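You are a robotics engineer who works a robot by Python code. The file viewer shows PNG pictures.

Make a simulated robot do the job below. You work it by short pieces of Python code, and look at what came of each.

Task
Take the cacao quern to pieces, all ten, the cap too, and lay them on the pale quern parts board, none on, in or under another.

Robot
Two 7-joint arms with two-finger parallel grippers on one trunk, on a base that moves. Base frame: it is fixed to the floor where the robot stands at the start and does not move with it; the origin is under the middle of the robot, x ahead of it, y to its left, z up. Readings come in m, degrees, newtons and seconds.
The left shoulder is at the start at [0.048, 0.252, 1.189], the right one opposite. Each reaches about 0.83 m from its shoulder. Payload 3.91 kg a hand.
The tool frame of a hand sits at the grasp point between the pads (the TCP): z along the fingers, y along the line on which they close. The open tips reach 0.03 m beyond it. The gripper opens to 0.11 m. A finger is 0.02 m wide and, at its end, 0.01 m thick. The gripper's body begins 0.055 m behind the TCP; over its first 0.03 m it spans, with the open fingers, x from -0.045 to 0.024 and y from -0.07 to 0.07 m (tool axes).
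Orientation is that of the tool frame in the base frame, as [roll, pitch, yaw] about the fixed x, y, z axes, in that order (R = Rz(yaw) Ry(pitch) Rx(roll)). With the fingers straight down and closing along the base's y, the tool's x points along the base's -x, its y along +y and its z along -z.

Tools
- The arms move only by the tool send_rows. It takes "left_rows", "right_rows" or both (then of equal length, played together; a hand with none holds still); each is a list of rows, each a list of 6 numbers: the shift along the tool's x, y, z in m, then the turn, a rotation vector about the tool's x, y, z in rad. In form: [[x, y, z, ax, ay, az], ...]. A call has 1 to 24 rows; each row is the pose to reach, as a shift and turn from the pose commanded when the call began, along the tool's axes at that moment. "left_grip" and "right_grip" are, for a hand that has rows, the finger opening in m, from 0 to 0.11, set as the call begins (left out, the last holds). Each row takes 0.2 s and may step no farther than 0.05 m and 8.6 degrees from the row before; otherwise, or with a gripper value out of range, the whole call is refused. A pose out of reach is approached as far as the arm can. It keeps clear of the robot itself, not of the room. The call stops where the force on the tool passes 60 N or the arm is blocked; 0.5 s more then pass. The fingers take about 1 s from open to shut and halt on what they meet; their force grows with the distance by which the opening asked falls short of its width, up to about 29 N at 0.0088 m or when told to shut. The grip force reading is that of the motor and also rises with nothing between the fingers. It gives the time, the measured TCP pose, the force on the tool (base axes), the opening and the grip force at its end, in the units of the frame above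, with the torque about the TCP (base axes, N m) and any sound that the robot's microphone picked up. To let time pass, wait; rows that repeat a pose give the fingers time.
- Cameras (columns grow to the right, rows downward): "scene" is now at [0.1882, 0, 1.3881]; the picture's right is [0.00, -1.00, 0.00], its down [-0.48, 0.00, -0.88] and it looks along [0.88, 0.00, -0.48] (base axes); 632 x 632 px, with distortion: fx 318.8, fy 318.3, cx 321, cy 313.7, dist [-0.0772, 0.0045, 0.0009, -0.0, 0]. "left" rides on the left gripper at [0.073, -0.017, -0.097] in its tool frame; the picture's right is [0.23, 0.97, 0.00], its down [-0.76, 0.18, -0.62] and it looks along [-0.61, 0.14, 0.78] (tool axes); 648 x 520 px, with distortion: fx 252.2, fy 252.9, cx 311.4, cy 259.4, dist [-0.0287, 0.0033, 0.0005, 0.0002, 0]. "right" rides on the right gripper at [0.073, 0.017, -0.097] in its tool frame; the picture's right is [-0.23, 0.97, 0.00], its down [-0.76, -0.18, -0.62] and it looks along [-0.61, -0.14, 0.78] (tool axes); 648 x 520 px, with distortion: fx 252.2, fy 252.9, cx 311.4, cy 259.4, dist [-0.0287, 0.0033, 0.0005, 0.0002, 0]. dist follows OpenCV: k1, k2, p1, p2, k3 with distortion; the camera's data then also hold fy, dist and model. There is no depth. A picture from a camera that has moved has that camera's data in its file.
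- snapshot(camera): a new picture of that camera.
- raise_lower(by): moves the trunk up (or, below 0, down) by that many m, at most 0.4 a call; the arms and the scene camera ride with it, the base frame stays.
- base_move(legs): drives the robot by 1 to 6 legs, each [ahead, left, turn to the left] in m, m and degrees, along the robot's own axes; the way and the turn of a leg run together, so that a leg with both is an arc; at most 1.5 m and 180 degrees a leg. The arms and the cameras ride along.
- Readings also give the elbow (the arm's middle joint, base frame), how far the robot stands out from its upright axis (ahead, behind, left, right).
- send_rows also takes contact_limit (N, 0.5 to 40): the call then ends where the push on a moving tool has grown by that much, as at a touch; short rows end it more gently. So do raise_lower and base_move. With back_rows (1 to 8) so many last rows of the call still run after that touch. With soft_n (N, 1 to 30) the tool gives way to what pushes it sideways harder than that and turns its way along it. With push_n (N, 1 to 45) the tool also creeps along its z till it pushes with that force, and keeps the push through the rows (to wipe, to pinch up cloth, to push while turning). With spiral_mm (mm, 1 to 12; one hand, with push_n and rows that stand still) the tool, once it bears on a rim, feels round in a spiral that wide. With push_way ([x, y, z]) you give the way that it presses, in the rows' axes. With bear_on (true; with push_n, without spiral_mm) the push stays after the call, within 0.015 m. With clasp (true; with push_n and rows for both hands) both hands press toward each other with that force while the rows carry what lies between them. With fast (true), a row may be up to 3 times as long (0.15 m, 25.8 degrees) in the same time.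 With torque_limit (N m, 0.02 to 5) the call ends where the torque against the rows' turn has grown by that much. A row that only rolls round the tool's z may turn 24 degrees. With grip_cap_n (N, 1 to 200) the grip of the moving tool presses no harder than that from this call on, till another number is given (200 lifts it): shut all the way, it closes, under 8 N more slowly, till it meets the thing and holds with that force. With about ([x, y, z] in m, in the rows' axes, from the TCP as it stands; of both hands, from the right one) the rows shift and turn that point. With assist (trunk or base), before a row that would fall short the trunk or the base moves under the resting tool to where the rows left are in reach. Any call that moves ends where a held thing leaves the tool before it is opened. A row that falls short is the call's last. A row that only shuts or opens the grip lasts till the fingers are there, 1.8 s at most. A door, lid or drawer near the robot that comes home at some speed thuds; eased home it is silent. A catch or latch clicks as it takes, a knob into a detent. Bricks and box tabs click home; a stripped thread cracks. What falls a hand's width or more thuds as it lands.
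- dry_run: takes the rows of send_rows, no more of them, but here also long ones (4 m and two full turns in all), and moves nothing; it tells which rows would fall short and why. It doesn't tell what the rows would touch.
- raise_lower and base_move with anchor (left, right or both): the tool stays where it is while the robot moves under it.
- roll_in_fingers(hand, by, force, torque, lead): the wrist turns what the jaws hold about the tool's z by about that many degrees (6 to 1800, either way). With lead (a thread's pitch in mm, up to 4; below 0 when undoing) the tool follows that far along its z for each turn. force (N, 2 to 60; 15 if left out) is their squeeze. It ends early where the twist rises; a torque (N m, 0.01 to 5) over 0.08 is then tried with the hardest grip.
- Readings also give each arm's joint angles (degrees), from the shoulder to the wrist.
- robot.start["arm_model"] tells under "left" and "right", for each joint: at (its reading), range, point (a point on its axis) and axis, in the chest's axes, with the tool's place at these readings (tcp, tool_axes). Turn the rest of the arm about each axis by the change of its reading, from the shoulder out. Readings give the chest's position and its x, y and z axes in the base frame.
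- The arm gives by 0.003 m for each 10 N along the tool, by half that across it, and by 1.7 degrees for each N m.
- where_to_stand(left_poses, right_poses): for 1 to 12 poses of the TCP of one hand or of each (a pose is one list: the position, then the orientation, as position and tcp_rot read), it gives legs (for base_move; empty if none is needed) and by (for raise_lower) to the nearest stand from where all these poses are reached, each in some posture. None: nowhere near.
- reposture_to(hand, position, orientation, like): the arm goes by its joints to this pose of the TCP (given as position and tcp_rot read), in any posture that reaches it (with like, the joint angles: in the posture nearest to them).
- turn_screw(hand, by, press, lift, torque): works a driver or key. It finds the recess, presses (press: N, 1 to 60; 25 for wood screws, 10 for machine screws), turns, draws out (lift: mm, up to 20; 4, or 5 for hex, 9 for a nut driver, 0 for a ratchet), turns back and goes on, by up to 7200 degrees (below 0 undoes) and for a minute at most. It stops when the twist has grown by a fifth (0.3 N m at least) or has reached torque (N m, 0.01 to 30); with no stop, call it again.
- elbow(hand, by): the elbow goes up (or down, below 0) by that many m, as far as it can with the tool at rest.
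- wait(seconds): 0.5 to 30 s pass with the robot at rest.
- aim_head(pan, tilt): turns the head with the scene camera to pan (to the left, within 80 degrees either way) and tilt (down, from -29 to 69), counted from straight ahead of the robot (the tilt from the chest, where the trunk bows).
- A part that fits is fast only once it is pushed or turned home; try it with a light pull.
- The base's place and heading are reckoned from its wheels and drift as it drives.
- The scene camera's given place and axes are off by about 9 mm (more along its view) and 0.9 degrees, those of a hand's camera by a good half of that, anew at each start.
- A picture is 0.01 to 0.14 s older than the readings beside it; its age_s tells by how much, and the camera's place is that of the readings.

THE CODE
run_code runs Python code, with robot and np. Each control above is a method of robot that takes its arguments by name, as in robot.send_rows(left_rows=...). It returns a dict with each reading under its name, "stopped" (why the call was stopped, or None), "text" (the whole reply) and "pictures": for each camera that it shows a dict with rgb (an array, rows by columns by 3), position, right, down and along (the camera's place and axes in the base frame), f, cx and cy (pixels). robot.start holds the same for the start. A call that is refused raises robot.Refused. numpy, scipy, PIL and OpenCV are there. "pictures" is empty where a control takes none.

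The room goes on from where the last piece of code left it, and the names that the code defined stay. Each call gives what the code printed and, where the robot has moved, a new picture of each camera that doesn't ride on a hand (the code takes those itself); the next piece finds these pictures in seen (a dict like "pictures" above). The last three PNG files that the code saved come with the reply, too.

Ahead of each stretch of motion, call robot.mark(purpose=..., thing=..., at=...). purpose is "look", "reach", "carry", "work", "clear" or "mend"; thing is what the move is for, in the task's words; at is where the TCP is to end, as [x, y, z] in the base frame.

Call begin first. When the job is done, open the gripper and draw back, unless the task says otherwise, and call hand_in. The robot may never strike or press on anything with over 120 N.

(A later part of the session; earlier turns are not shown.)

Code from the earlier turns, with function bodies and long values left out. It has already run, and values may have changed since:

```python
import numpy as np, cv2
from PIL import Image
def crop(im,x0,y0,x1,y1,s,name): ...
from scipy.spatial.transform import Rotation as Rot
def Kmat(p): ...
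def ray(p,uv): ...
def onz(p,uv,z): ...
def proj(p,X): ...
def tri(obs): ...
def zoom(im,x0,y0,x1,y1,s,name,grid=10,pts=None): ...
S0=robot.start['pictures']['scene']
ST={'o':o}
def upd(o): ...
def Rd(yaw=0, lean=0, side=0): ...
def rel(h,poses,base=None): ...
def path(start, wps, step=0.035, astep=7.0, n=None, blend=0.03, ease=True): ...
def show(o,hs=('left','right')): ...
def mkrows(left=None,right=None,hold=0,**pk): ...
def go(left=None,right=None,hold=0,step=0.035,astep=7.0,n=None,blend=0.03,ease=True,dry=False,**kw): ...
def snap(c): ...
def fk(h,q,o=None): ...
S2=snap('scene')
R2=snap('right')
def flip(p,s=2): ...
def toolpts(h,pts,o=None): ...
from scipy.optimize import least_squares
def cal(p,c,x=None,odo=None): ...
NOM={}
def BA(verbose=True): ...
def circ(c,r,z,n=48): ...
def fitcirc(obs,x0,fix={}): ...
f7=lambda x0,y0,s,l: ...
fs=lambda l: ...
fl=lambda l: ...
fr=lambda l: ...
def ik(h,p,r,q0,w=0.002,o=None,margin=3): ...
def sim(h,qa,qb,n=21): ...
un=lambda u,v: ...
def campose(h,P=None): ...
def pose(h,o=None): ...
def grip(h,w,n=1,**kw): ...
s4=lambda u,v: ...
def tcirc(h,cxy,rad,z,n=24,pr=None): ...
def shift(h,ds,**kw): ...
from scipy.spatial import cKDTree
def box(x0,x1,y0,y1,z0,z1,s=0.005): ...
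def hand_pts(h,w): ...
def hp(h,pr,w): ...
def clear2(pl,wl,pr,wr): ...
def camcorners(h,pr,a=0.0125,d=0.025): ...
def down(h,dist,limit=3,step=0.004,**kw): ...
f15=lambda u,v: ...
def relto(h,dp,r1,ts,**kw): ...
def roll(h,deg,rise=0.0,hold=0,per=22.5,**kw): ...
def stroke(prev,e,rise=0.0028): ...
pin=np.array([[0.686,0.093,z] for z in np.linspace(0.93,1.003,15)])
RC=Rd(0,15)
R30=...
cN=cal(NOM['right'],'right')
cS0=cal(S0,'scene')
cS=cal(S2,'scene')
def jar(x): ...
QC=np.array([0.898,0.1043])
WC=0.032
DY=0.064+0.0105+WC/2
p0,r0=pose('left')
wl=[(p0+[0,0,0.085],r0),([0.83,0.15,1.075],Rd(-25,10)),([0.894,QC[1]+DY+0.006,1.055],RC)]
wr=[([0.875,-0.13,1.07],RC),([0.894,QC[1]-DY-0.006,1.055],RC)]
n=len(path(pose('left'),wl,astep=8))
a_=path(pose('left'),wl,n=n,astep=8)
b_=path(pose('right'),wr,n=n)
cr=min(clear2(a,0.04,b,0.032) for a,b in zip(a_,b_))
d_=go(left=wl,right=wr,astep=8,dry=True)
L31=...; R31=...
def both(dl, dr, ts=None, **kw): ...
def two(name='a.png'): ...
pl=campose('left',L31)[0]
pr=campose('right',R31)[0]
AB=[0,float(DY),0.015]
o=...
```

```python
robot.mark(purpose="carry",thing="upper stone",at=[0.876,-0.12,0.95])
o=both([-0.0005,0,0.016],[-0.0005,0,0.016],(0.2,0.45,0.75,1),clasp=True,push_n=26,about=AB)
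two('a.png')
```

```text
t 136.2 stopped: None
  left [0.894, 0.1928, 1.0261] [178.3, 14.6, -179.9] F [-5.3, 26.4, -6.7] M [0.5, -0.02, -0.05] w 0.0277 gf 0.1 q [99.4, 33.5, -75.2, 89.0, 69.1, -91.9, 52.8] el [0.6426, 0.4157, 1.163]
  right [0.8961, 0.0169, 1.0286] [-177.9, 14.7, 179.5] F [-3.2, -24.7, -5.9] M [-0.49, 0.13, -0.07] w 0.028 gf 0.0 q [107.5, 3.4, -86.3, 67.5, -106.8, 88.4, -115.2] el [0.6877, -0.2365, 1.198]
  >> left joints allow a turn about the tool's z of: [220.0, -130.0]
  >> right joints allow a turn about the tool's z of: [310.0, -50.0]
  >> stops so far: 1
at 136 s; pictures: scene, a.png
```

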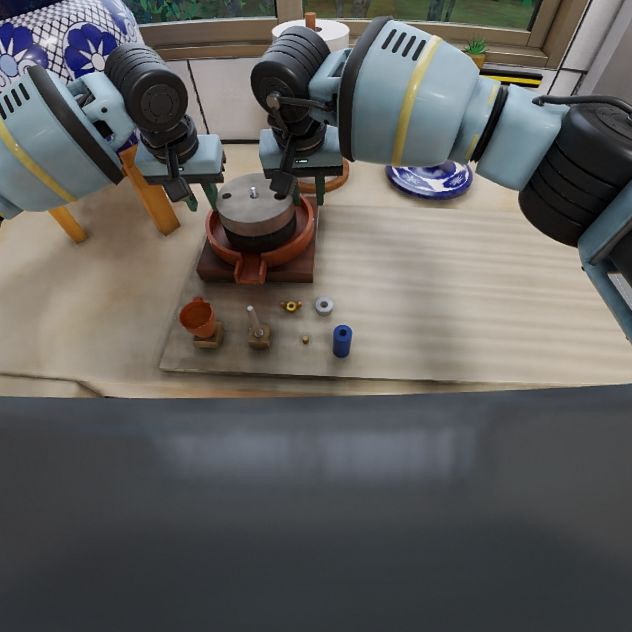

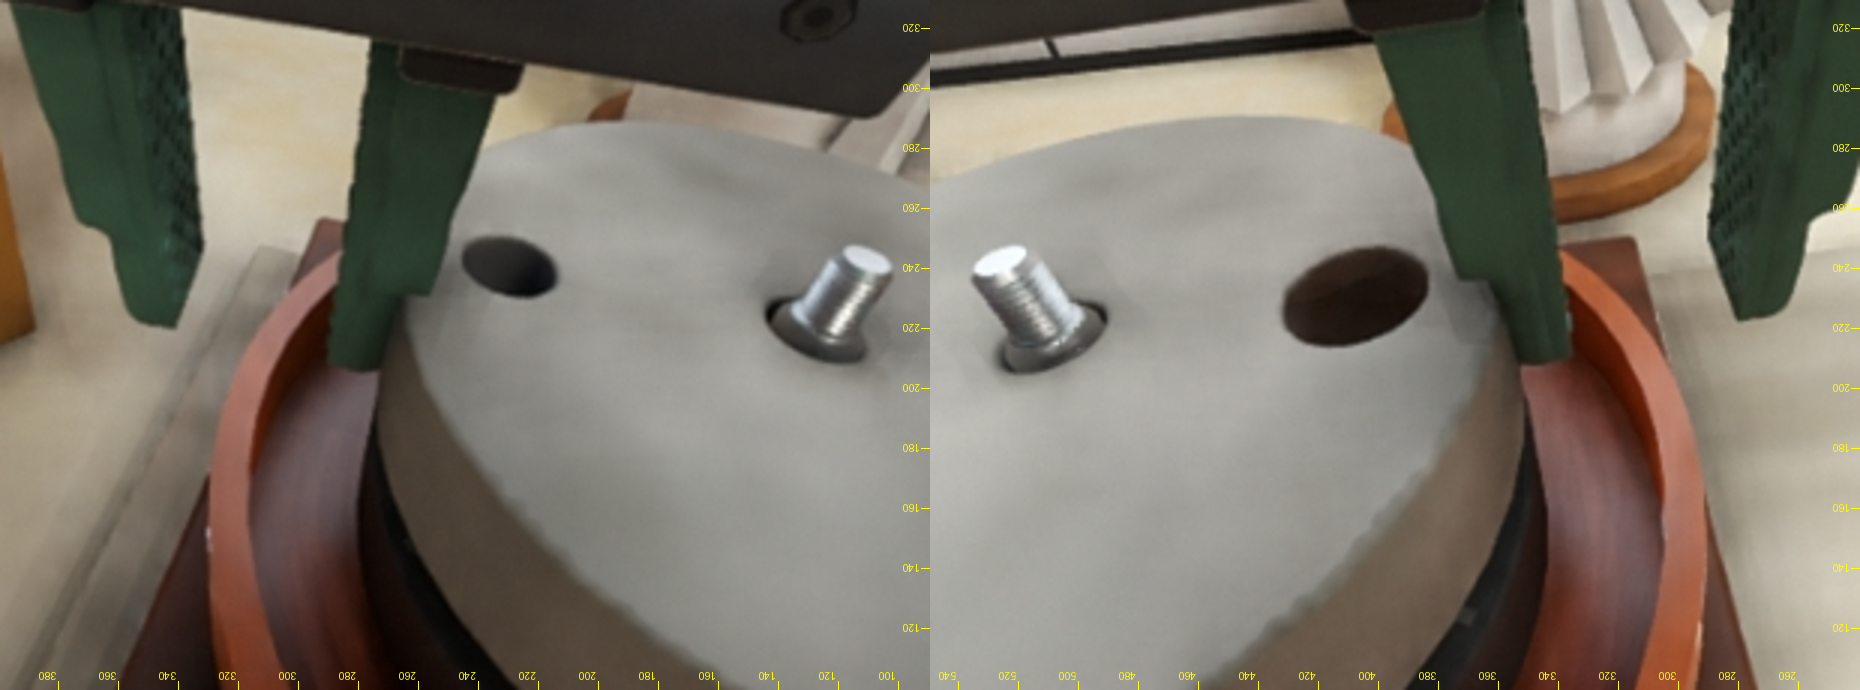

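```python
ds=[[-0.0012,0,z] for z in (0.005,0.013,0.022,0.032,0.042,0.051,0.057,0.060)]
o=both(ds,ds,clasp=True,push_n=27,about=AB)
L32,R32=two('a.png');flip(L32).save('b.png')
```

```text
t 138.2 stopped: None
  left [0.8938, 0.1937, 1.0868] [178.4, 14.7, -179.5] F [-1.1, 26.5, -4.5] M [0.42, -0.03, 0.0] w 0.0277 gf 0.1 q [104.3, 32.6, -72.0, 88.1, 72.5, -97.8, 52.1] el [0.6477, 0.4074, 1.1914]
  right [0.8973, 0.0173, 1.0899] [-178.1, 14.8, 179.3] F [0.6, -26.1, -3.6] M [-0.52, 0.0, -0.17] w 0.0277 gf 0.1 q [112.8, 2.9, -83.5, 66.3, -103.4, 93.0, -116.4] el [0.6877, -0.2388, 1.2347]
  >> left joints allow a turn about the tool's z of: [220.0, -130.0]
  >> right joints allow a turn about the tool's z of: [300.0, -50.0]
  >> stops so far: 1
at 138 s; pictures: scene, a.png, b.png
```

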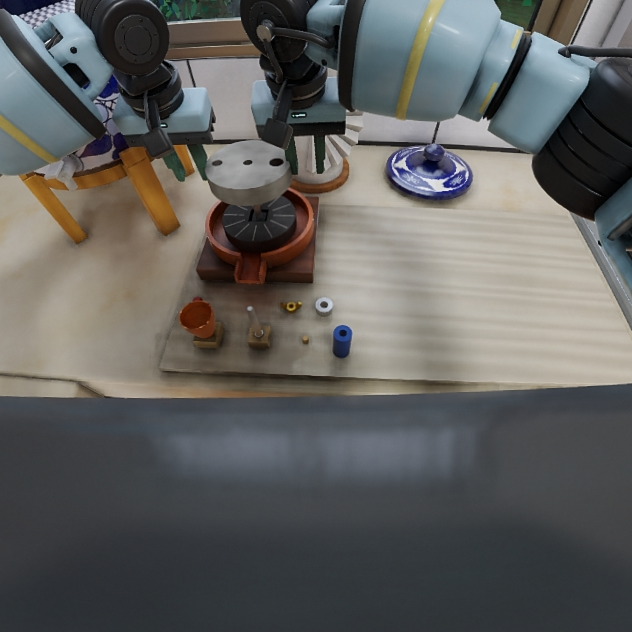

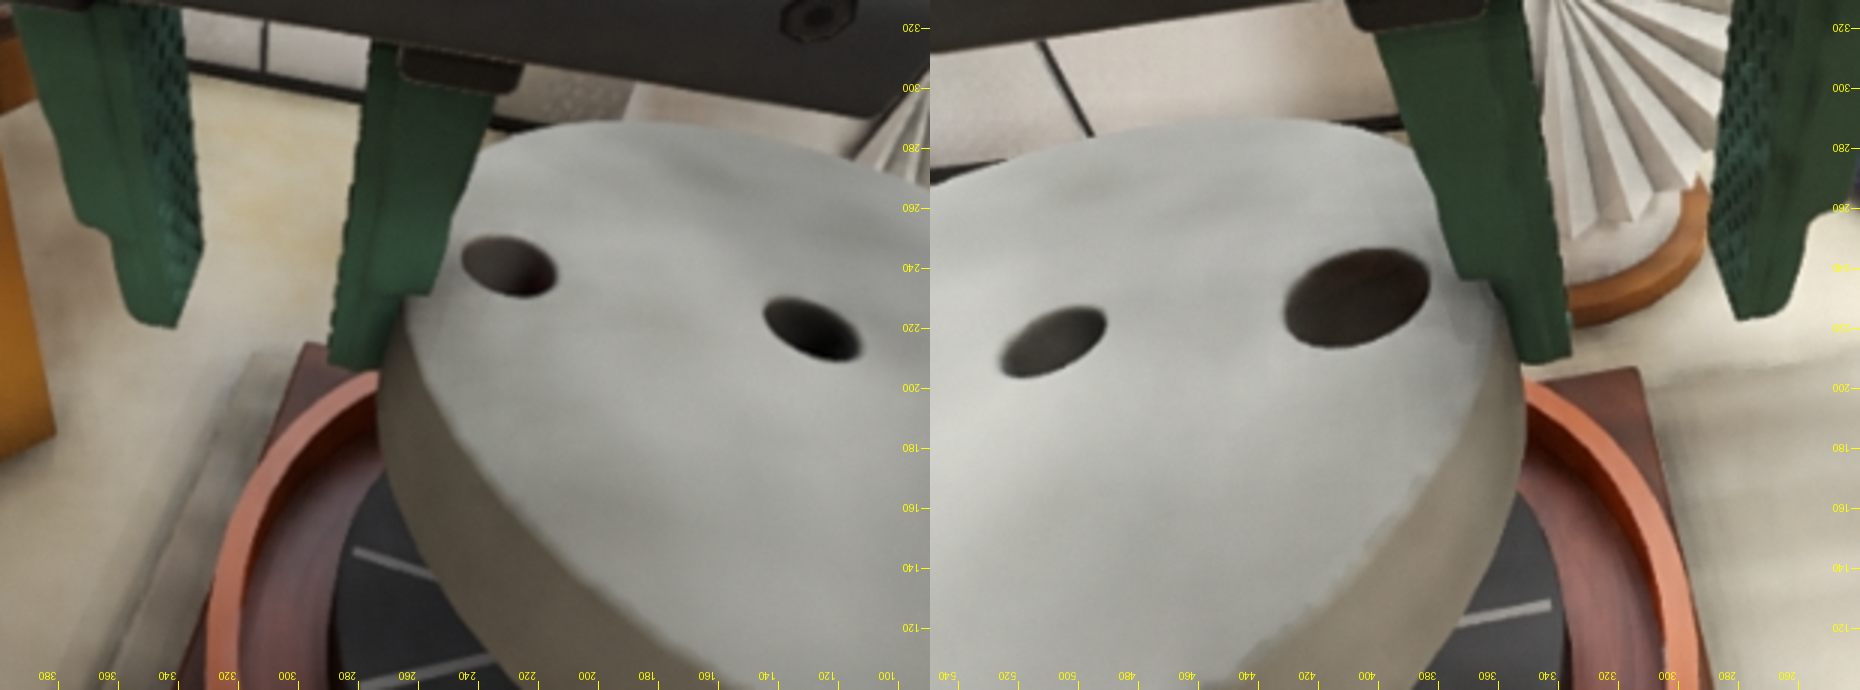

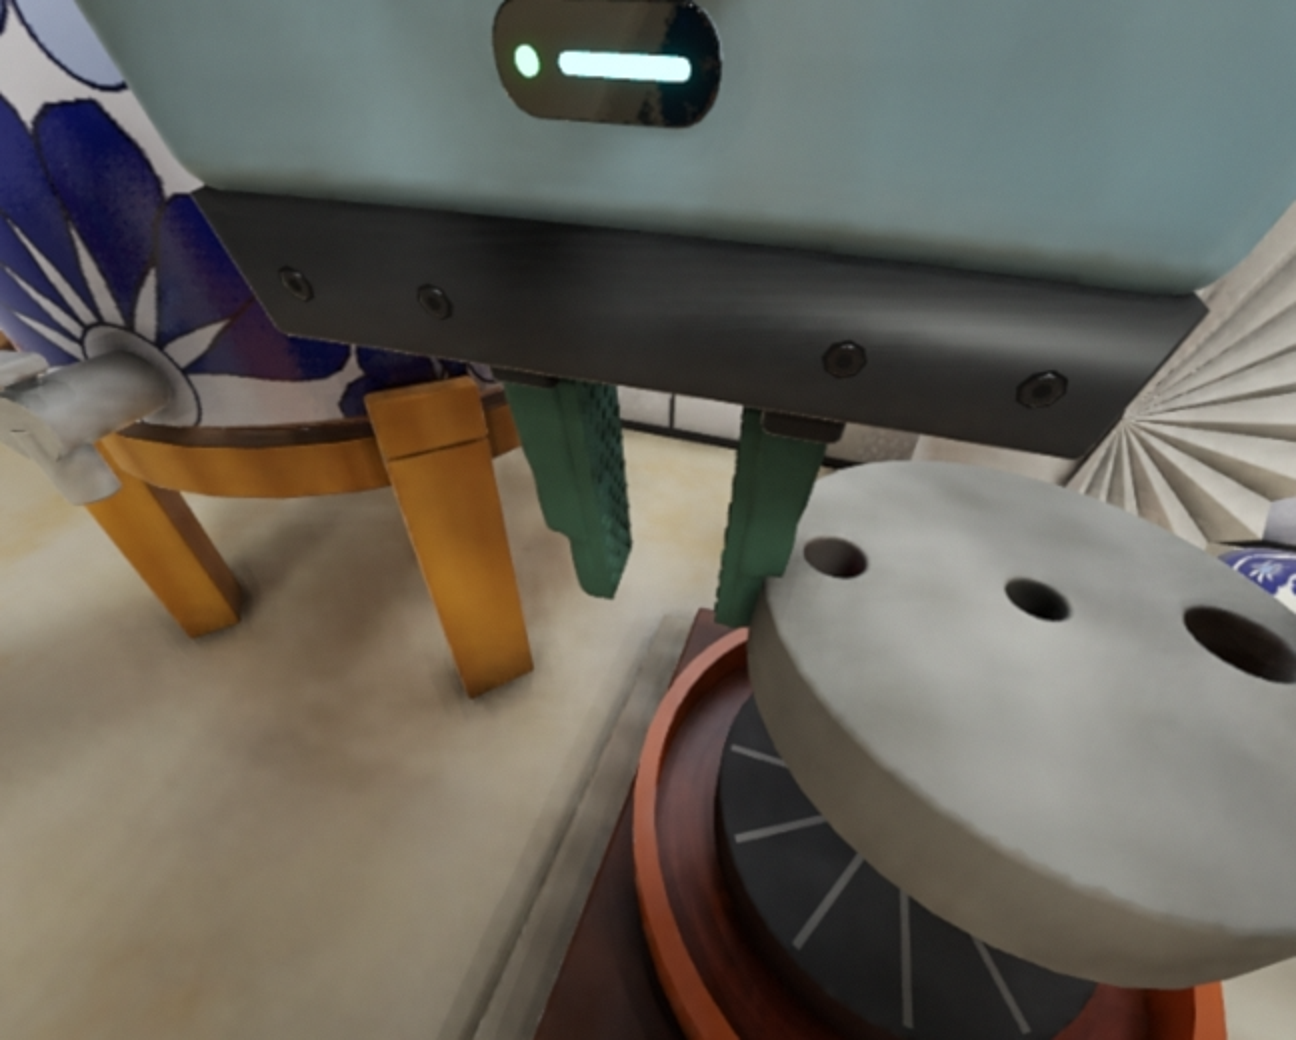

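```python
I_=Rot.identity()
def cpath(wps,step=0.018,blend=0.04,n=None): return [a[0] for a in path((np.zeros(3),I_),[(w,I_) for w in wps],step=step,blend=blend,n=n)]
ds=cpath([[-0.008,-0.14,0.0],[-0.018,-0.27,-0.045],[-0.018,-0.27,-0.125]],step=0.02);print(len(ds))
def bothdry(dl,dr):
    rl=pose('left')[1];rr=pose('right')[1]
    return robot.dry_run(left_rows=[list(map(float,np.r_[rl.inv().apply(np.array(d,float)),0,0,0])) for d in dl],right_rows=[list(map(float,np.r_[rr.inv().apply(np.array(d,float)),0,0,0])) for d in dr])['text']
t_=bothdry(ds,ds);print(t_)
pl,rl=pose('left')
quern=np.vstack([circ(QC,0.095,0.977,90),circ(QC,0.064,0.981,60),[[QC[0],QC[1],z] for z in np.linspace(0.98,1.036,12)],[[x,0.012-(x-0.794)*0.06,0.946] for x in np.linspace(0.794,0.99,30)]])
print([round(float(cKDTree(hp('left',(pl+d,rl),0.028)).query(quern)[0].min()),3) for d in ds])
if 'every row' in t_:
    o=both(ds,ds,clasp=True,push_n=27,about=AB)
    L33,R33=two('a.png')
```

```text
19
every row is in reach
[0.059, 0.042, 0.029, 0.026, 0.03, 0.027, 0.031, 0.043, 0.058, 0.065, 0.061, 0.058, 0.06, 0.063, 0.065, 0.063, 0.057, 0.055, 0.047]
t 142.5 stopped: None
  left [0.8746, -0.114, 0.9734] [-178.6, 15.6, 179.4] F [-5.2, 25.2, 11.6] M [-0.97, -0.08, -0.6] w 0.0317 gf 0.1 q [96.4, -12.3, -78.3, 53.9, 58.5, -85.9, 63.3] el [0.6623, 0.1563, 1.1428]
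  right [0.88, -0.2193, 0.9636] [177.3, 15.0, 178.9] F [3.3, -25.4, 4.0] M [1.9, 0.22, 0.39] w 0.0325 gf 0.1 q [98.0, 41.8, -84.6, 93.5, -108.6, 77.6, -126.4] el [0.6174, -0.4504, 1.1556]
  >> left joints allow a turn about the tool's z of: [240.0, -40.0]
  >> right joints allow a turn about the tool's z of: [50.0, -50.0]
  >> stops so far: 1
at 143 s; pictures: scene, a.png
```

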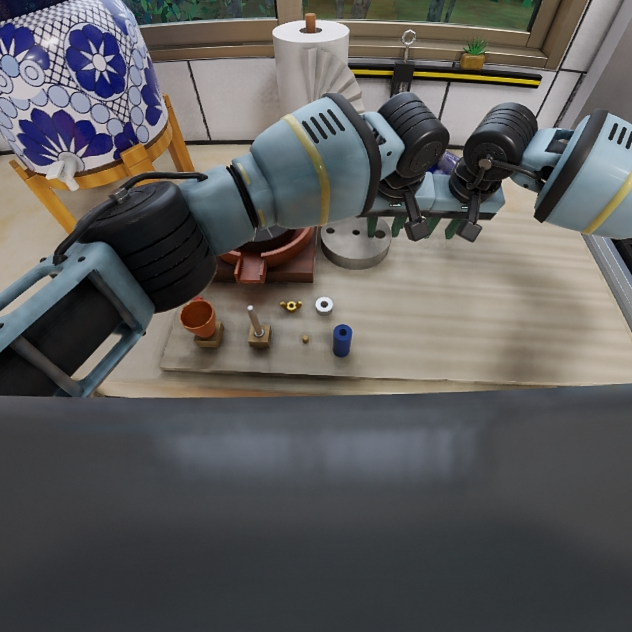

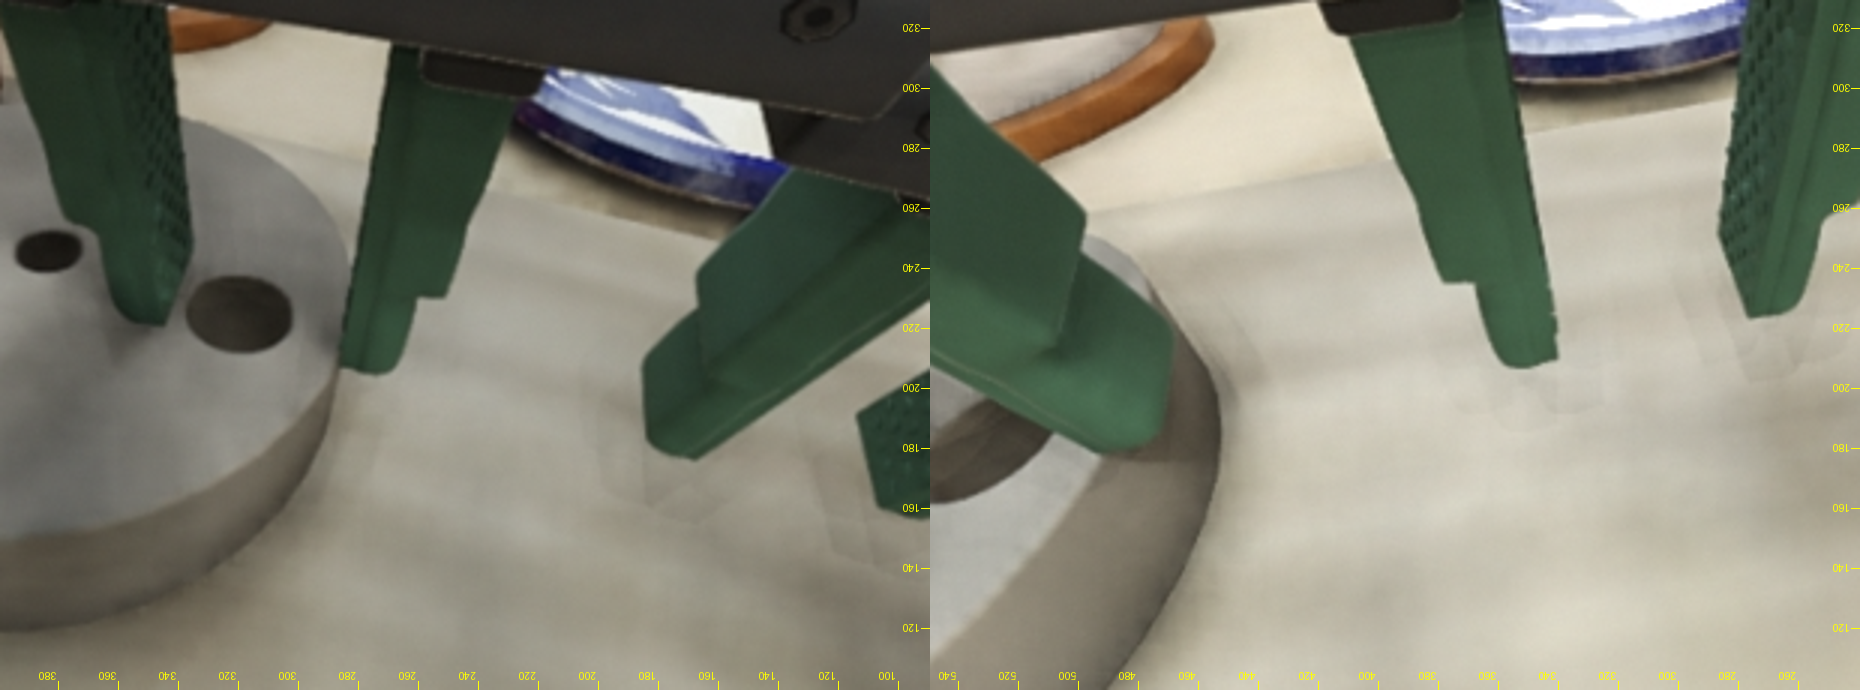

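```python
print(o['text'])
robot.mark(purpose="mend",thing="upper stone (slipped from the clasp)",at=[0.86,-0.09,1.06])
dl=[[0,0.002,0.008],[0,0.008,0.025],[-0.005,0.016,0.05],[-0.01,0.022,0.075],[-0.012,0.025,0.088]]
dr=[[0,-0.012,0.006],[0,-0.025,0.025],[-0.005,-0.035,0.05],[-0.01,-0.04,0.08],[-0.012,-0.042,0.095]]
o=both(dl,dr)
L34=snap('left');R34=snap('right');flip(L34).save('a.png');flip(R34).save('b.png')
```

```text
time_s: 142.5
left_position: [0.8746, -0.114, 0.9734]
left_tcp_rot: [-178.6, 15.6, 179.4]
left_force: [-5.2, 25.2, 11.6]
left_moment: [-0.97, -0.08, -0.6]
left_grip_width: 0.0317
left_grasp_force: 0.1
left_joint angles: [96.4, -12.3, -78.3, 53.9, 58.5, -85.9, 63.3]
left_elbow: [0.6623, 0.1563, 1.1428]
right_position: [0.88, -0.2193, 0.9636]
right_tcp_rot: [177.3, 15.0, 178.9]
right_force: [3.3, -25.4, 4.0]
right_moment: [1.9, 0.22, 0.39]
right_grip_width: 0.0325
right_grasp_force: 0.1
right_joint angles: [98.0, 41.8, -84.6, 93.5, -108.6, 77.6, -126.4]
right_elbow: [0.6174, -0.4504, 1.1556]
left joints allow a turn about the tool's z of: [240.0, -40.0]
right joints allow a turn about the tool's z of: [50.0, -50.0]
trunk travel left (down, up): [-0.461, 0.053]
robot x, y, heading: [0.3127, 0.0062, 0.1]
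stands out: [0.597, 0.28, 0.318, 0.522]
chest position: [0.3331, 0.0013, 1.2115]
chest axes: [[0.9473, 0.0037, -0.3204], [-0.0039, 1.0, -0.0001], [0.3204, 0.0013, 0.9473]]
head pan, tilt: [0.0, 57.9]
stops so far: 1
t 144.0 stopped: None
  left [0.8624, -0.0985, 1.0587] [-179.9, 15.4, 179.9] F [-0.4, -0.3, -0.1] M [-0.03, -0.01, 0.02] w 0.032 gf 0.1 q [103.6, -9.1, -74.0, 62.1, 63.0, -96.3, 66.3] el [0.6748, 0.1726, 1.183]
  right [0.8653, -0.246, 1.059] [179.8, 15.0, 179.9] F [0.3, 0.1, -0.4] M [-0.04, -0.02, 0.0] w 0.0325 gf 0.0 q [106.8, 46.2, -80.7, 98.4, -102.1, 88.6, -128.4] el [0.608, -0.4669, 1.1995]
  >> left joints allow a turn about the tool's z of: [240.0, -110.0]
  >> right joints allow a turn about the tool's z of: [310.0, -40.0]
  >> stops so far: 1
at 144 s; pictures: scene, a.png, b.png
```

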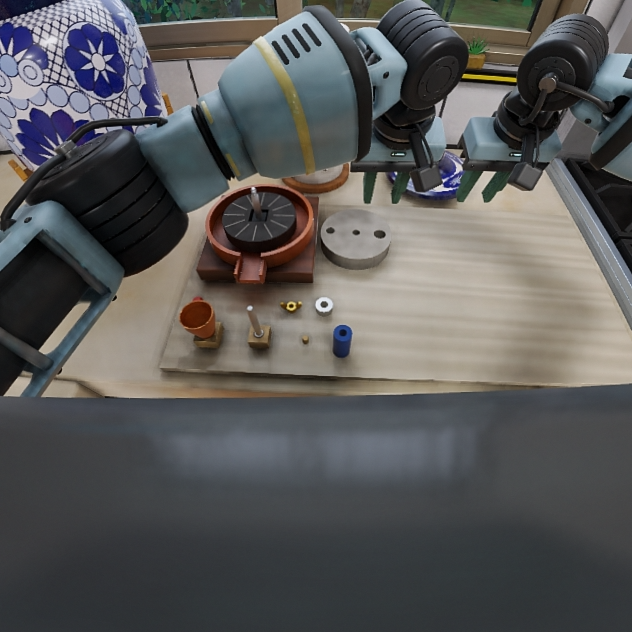

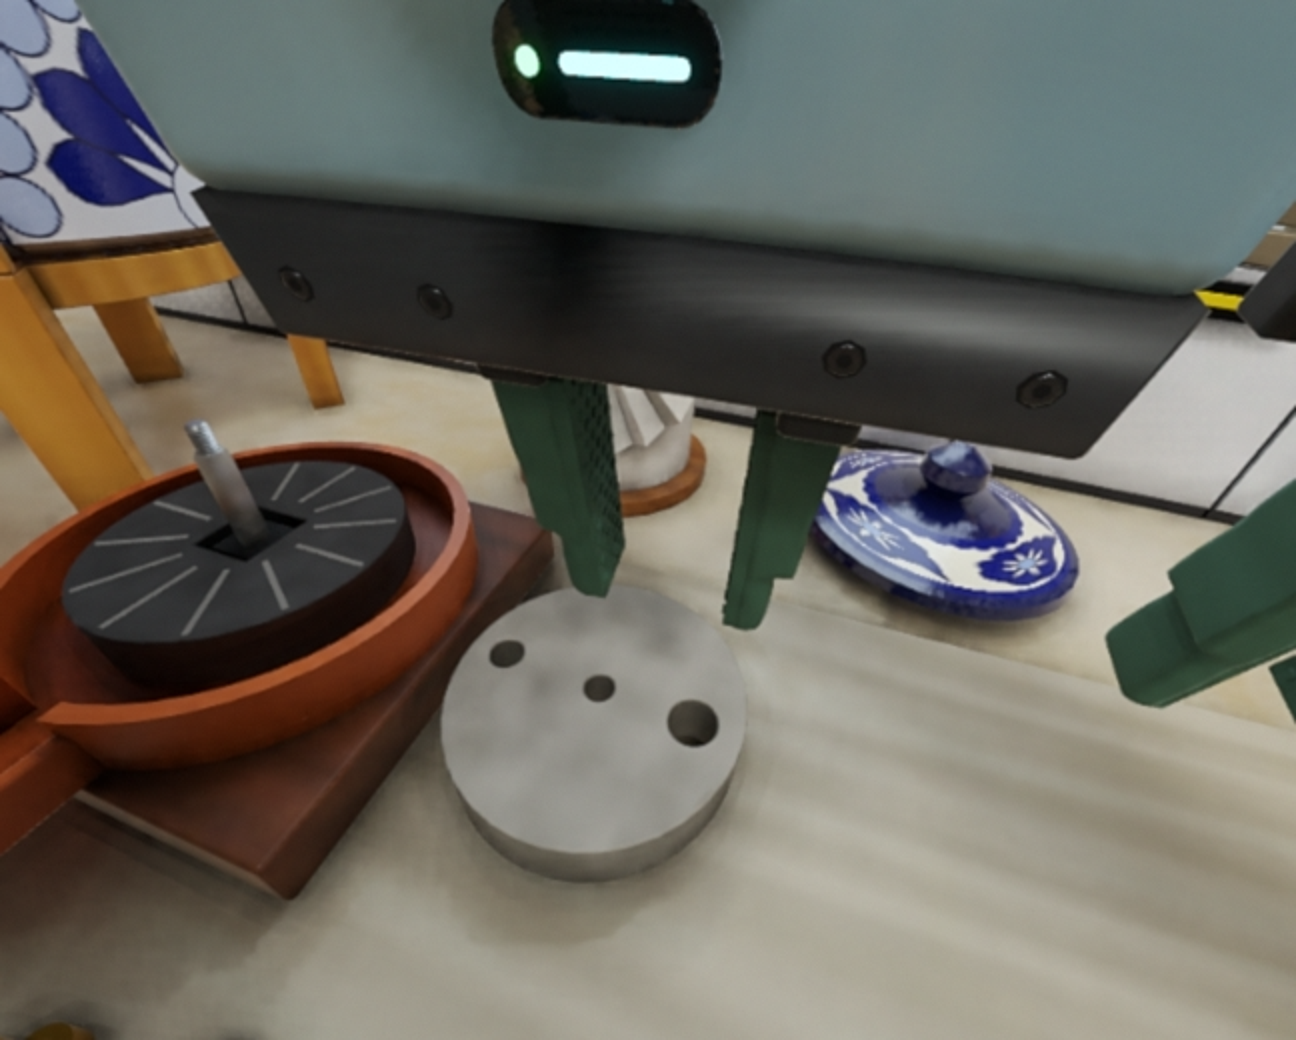

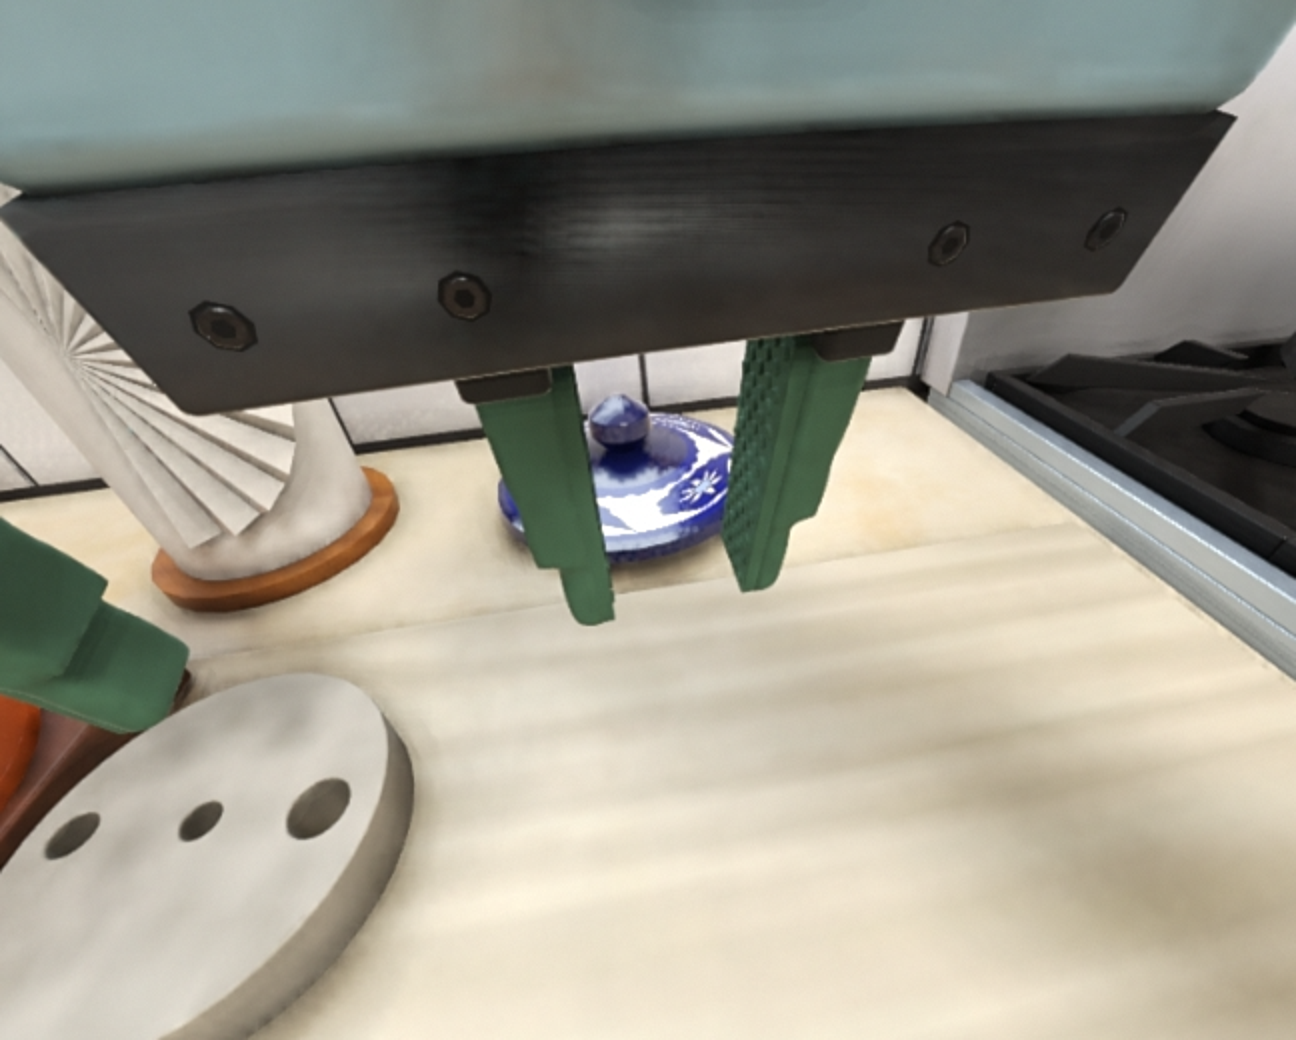

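```python
S34=snap('scene')
zoom(S34,195,175,400,290,6,'a.png')
zoom(L34,470,215,590,320,9,'b.png')
cL=cal(L34,'left');cR=cal(R34,'right')
print(fitcirc([(cL,[un(*u) for u in [(441,730),(480,815),(600,855),(715,790),(747,700),(715,622),(620,585),(500,615)]]),(cR,[un(*u) for u in [(300,673),(385,730),(375,830),(290,940),(100,765)]])],[.875,-.065,.947,.064]))
print('base edge',[onz(cL,un(*u),0.917) for u in [(289,899),(554,565)]],[onz(cL,un(*u),0.946) for u in [(262,872),(551,524)]])
sq=[onz(cL,un(*u),0.981) for u in [(196,545),(246,561),(308,521),(263,505)]];print(sq,[np.linalg.norm(sq[i]-sq[i-1]) for i in range(4)])
```

```text
(array([ 0.8924, -0.0654,  0.9382,  0.0674]), 1.33)
base edge [array([0.7931, 0.016 , 0.917 ]), array([ 0.9841, -0.0017,  0.917 ])] [array([0.7929, 0.0124, 0.946 ]), array([0.9889, 0.0002, 0.946 ])]
[array([0.8836, 0.1225, 0.981 ]), array([0.8817, 0.093 , 0.981 ]), array([0.9133, 0.0901, 0.981 ]), array([0.9172, 0.1204, 0.981 ])] [np.float64(0.03365759596699426), np.float64(0.029520785006240197), np.float64(0.03167710845672041), np.float64(0.030576797714633473)]
at 144 s; pictures: a.png, b.png
```

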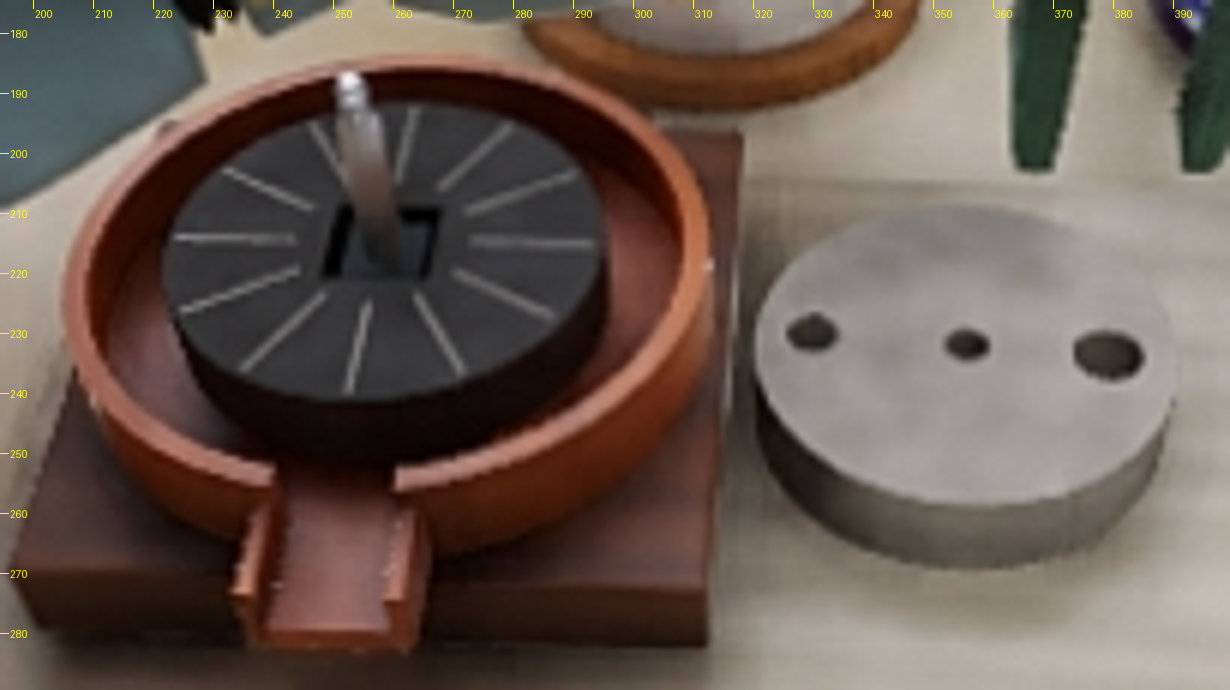

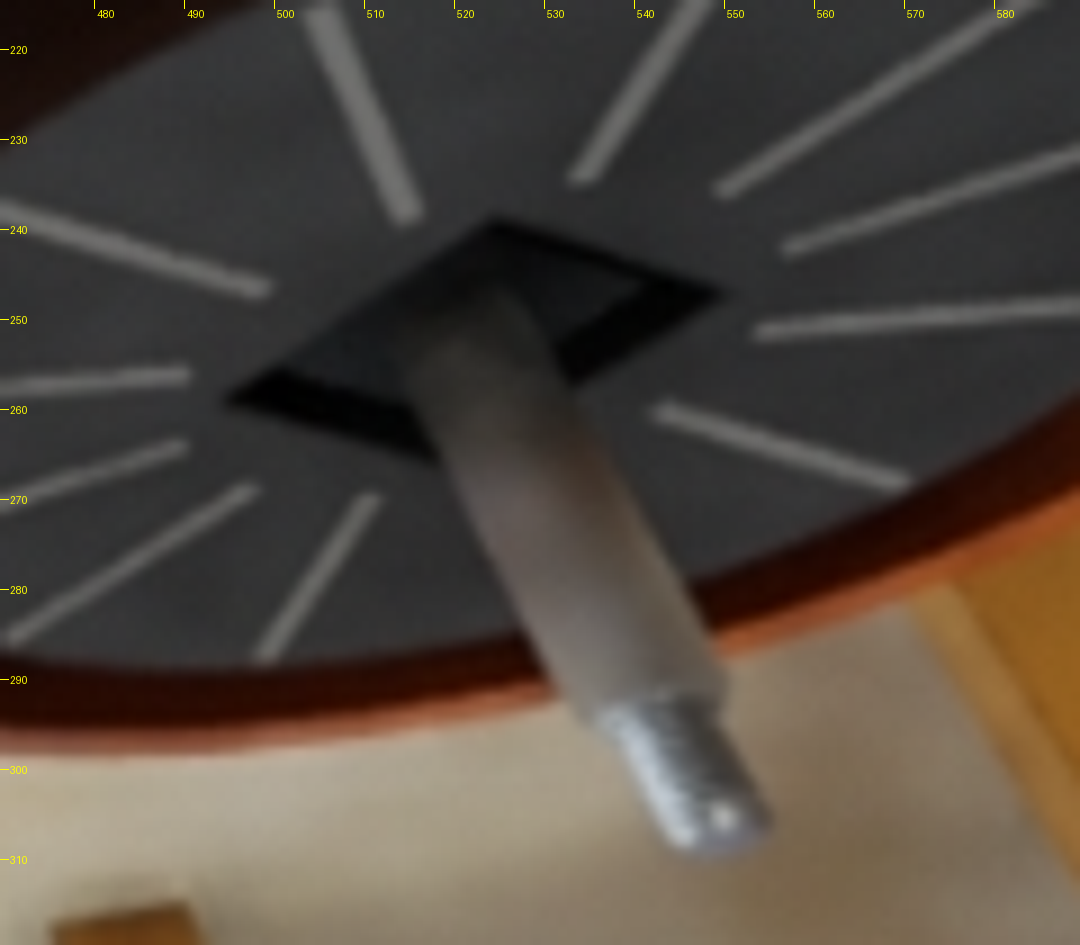

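```python
print(fitcirc([(cL,[un(*u) for u in [(441,730),(480,815),(600,855),(715,790),(747,700),(715,622),(620,585),(500,615)]])],[.875,-.065,.947,.064],fix={2:0.947}))
cR2=cal(R2,'right')
print('right edge',[onz(cR2,un(*u),0.917) for u in [(1062,826),(855,431)]],'front',[onz(cR2,un(*u),0.917) for u in [(600,948),(200,1010)]],'back',[onz(cR2,un(*u),0.917) for u in [(430,472)]],[onz(cR,un(*u),0.917) for u in [(1075,522),(600,595)]])
WR=0.0915
for pc_ in ((0.80,-0.25),(0.77,-0.24),(0.78,-0.22)):
    for h,s in (('left',1),('right',-1)):
        for z in (0.956,1.08):
            qq,e,ea,pts=ik(h,np.array([pc_[0]-0.004,pc_[1]+s*WR,z]),RC,ST['o'][h+'_joint angles']);print(pc_,h,z,qq.round(0),round(e,4),pts[3].round(3))
```

```text
(array([ 0.8874, -0.0674,  0.947 ,  0.0648]), 1.02)
right edge [array([ 0.5943, -0.5048,  0.917 ]), array([ 0.9646, -0.5382,  0.917 ])] front [array([ 0.6038, -0.2111,  0.917 ]), array([0.6233, 0.0021, 0.917 ])] back [array([ 1.0044, -0.0971,  0.917 ])] [array([ 0.9676, -0.5315,  0.917 ]), array([ 0.9902, -0.2241,  0.917 ])]
(0.8, -0.25) left 0.956 [ 93. -16. -82.  64.  57. -91.  77.] 0.0 [0.655 0.136 1.126]
(0.8, -0.25) left 1.08 [ 105.  -17.  -73.   65.   64. -101.   76.] 0.0 [0.663 0.13  1.193]
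(0.8, -0.25) right 0.956 [  96.   66.  -86.  112. -109.   75. -132.] 0.0 [ 0.514 -0.542  1.171]
(0.8, -0.25) right 1.08 [ 108.   66.  -78.  112.  -97.   90. -134.] 0.0 [ 0.518 -0.542  1.208]
(0.77, -0.24) left 0.956 [ 92. -13. -82.  74.  56. -94.  83.] 0.0 [0.659 0.154 1.117]
(0.77, -0.24) left 1.08 [ 104.  -14.  -73.   75.   65. -104.   82.] 0.0 [0.668 0.146 1.185]
(0.77, -0.24) right 0.956 [  96.   69.  -87.  119. -110.   75. -127.] 0.0 [ 0.501 -0.549  1.173]
(0.77, -0.24) right 1.08 [ 108.   69.  -78.  119.  -97.   90. -130.] 0.0 [ 0.505 -0.549  1.209]
(0.78, -0.22) left 0.956 [ 92.  -9. -82.  77.  56. -94.  82.] 0.0 [0.664 0.173 1.115]
(0.78, -0.22) left 1.08 [ 103.  -11.  -73.   77.   65. -104.   81.] 0.0 [0.674 0.165 1.183]
(0.78, -0.22) right 0.956 [  96.   65.  -86.  118. -111.   77. -125.] 0.0 [ 0.52  -0.539  1.169]
(0.78, -0.22) right 1.08 [ 108.   65.  -78.  118.  -97.   91. -127.] 0.0 [ 0.524 -0.538  1.208]
at 144 s; pictures: none, as the robot has not moved
```

```python
PC=np.array([0.898,0.1043])
robot.mark(purpose="reach",thing="pan with the lower stone",at=[0.894,float(PC[1]+WR),0.985])
wl=[([0.858,0.05,1.085],RC),([0.87,0.17,1.075],RC),([0.894,PC[1]+WR,1.022],RC)]
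wr=[([0.87,-0.13,1.07],RC),([0.885,-0.02,1.06],RC),([0.894,PC[1]-WR,1.022],RC)]
n=len(path(pose('left'),wl));a_=path(pose('left'),wl,n=n);b_=path(pose('right'),wr,n=n)
cr=[round(float(clear2(a,0.032,b,0.032)),3) for a,b in zip(a_,b_)];print(n,'clear',cr)
print([round(float(cKDTree(hp('left',a,0.032)).query(quern)[0].min()),3) for a in a_])
d_=go(left=wl,right=wr,dry=True)
if min(cr)>0.008 and 'every row' in d_['text']:
    go(left=wl,right=wr,left_grip=0.02,right_grip=0.02)
    L35=snap('left');R35=snap('right')
    pts=np.vstack([circ(PC,0.064,0.981,90),circ(PC,0.088,0.977,120),circ(PC,0.095,0.977,120)])
    a=zoom(L35,200,110,380,290,5,None,pts=proj(cal(L35,'left'),pts),grid=20);b=zoom(R35,240,110,420,290,5,None,pts=proj(cal(R35,'right'),pts),grid=20)
    Image.fromarray(np.hstack([a,b])).save('a.png')
    print(campose('left',L35)[0],campose('right',R35)[0])
```

```text
11 clear [0.012, 0.017, 0.022, 0.027, 0.033, 0.038, 0.044, 0.049, 0.05, 0.045, 0.043]
[0.09, 0.074, 0.07, 0.067, 0.043, 0.031, 0.027, 0.03, 0.045, 0.026, 0.014]
every row is in reach
t 146.7 stopped: None
  left [0.8938, 0.1945, 1.0218] [-179.8, 14.9, 179.8] F [-0.4, -0.7, -1.1] M [-0.03, 0.0, -0.01] w 0.0203 gf 0.1 q [94.5, 33.7, -69.2, 89.5, 66.3, -93.0, 50.3] el [0.6344, 0.4163, 1.1442]
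  right [0.8932, 0.0137, 1.0235] [179.9, 15.0, 179.9] F [1.1, -0.8, 0.4] M [0.0, 0.0, -0.02] w 0.0203 gf 0.0 q [105.7, 5.5, -85.1, 70.6, -107.9, 87.0, -115.1] el [0.6894, -0.2527, 1.1927]
  >> left joints allow a turn about the tool's z of: [220.0, -140.0]
  >> right joints allow a turn about the tool's z of: [310.0, -60.0]
  >> stops so far: 1
[0.8932 0.1944 1.0228] [0.8944 0.0131 1.0245]
at 147 s; pictures: scene, a.png
```

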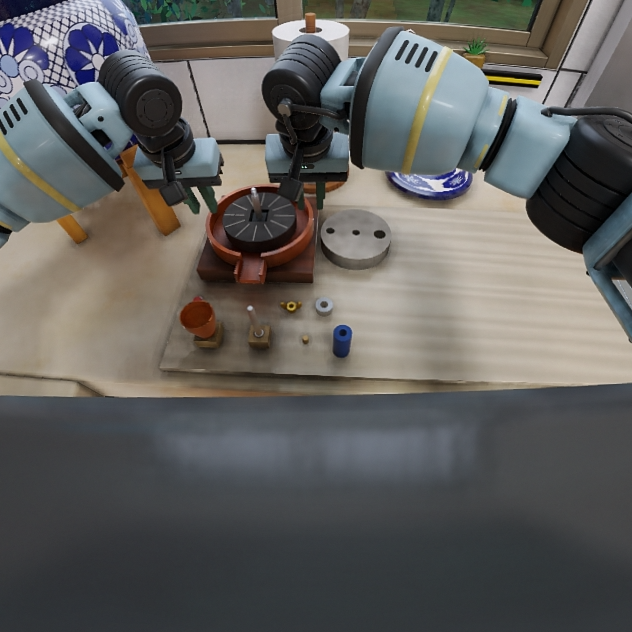

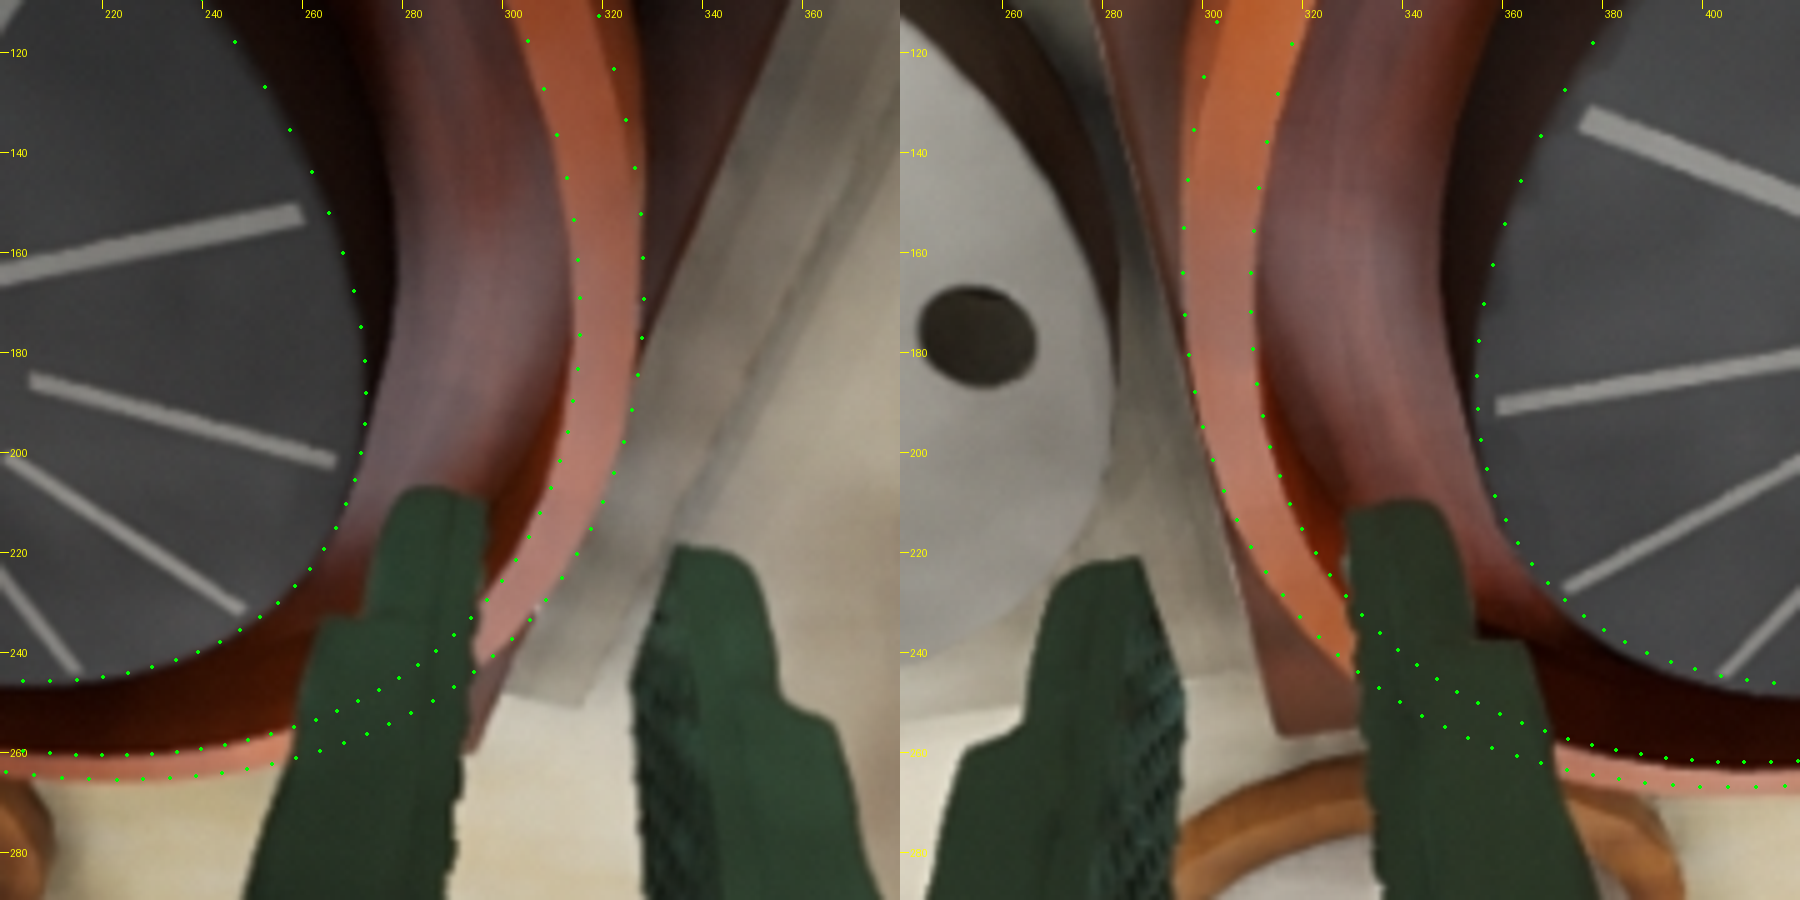

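```python
pl=campose('left',L35)[0];pr=campose('right',R35)[0]
o=both(np.array([0.894,0.1954,0.9865])-pl,np.array([0.894,0.0130,0.9872])-pr,(0.3,0.65,0.9,1))
if o['stopped'] is None and max(np.linalg.norm(o['left_force']),np.linalg.norm(o['right_force']))<4:
    o=both([0,0,0],[0,0,0],(1,),left_grip=0.0,right_grip=0.0)
    two('a.png')
    if 0.004<o['left_grip_width']<0.011 and 0.004<o['right_grip_width']<0.011:
        robot.mark(purpose="carry",thing="pan with the lower stone",at=[0.771,-0.1435,0.957])
        o=both([0,0,0.014],[0,0,0.014],(0.25,0.5,0.75,1),contact_limit=16)
two('b.png')
```

```text
t 147.7 stopped: None
  left [0.8944, 0.1982, 0.9855] [-179.8, 14.9, 179.9] F [-0.4, -0.3, 0.1] M [0.01, -0.04, -0.01] w 0.0203 gf 0.0 q [91.0, 34.0, -70.2, 89.0, 63.7, -89.5, 50.0] el [0.6319, 0.4185, 1.128]
  right [0.8932, 0.0134, 0.9849] [179.9, 15.0, 179.9] F [0.2, 0.7, 0.5] M [0.01, -0.01, 0.0] w 0.0203 gf 0.1 q [102.6, 5.4, -87.2, 69.9, -110.1, 83.6, -114.8] el [0.6866, -0.2511, 1.1724]
  >> left joints allow a turn about the tool's z of: [220.0, -150.0]
  >> right joints allow a turn about the tool's z of: [310.0, -60.0]
  >> stops so far: 1
t 148.5 stopped: None
  left [0.8943, 0.1964, 0.9839] [-179.8, 14.7, 178.8] F [-4.6, -2.9, 0.1] M [-0.03, 0.01, -0.53] w 0.0056 gf 29.3 q [90.9, 34.0, -70.2, 89.2, 64.0, -89.3, 49.1] el [0.6332, 0.4179, 1.1247]
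  right [0.8952, 0.0143, 0.9849] [-179.9, 15.1, 179.2] F [3.1, 3.1, 0.2] M [-0.07, 0.02, -0.47] w 0.006 gf 29.2 q [102.6, 5.1, -87.2, 69.4, -110.3, 83.7, -114.1] el [0.6852, -0.2508, 1.1719]
  >> left joints allow a turn about the tool's z of: [220.0, -150.0]
  >> right joints allow a turn about the tool's z of: [310.0, -60.0]
  >> stops so far: 1
t 149.7 stopped: None
  left [0.8929, 0.1948, 0.9947] [-179.8, 14.4, 178.7] F [-5.4, -1.2, -6.9] M [-0.05, -0.01, -0.58] w 0.0056 gf 29.5 q [91.8, 33.9, -69.6, 89.5, 64.7, -90.8, 49.2] el [0.6349, 0.4174, 1.1304]
  right [0.8955, 0.0132, 0.9967] [-179.9, 15.1, 179.5] F [5.8, 1.8, -7.2] M [-0.04, 0.01, -0.32] w 0.0059 gf 28.9 q [103.6, 5.3, -86.7, 69.6, -109.4, 84.7, -114.5] el [0.6855, -0.2514, 1.1779]
  >> left joints allow a turn about the tool's z of: [220.0, -140.0]
  >> right joints allow a turn about the tool's z of: [310.0, -60.0]
  >> stops so far: 1
at 150 s; pictures: scene, a.png, b.png
```

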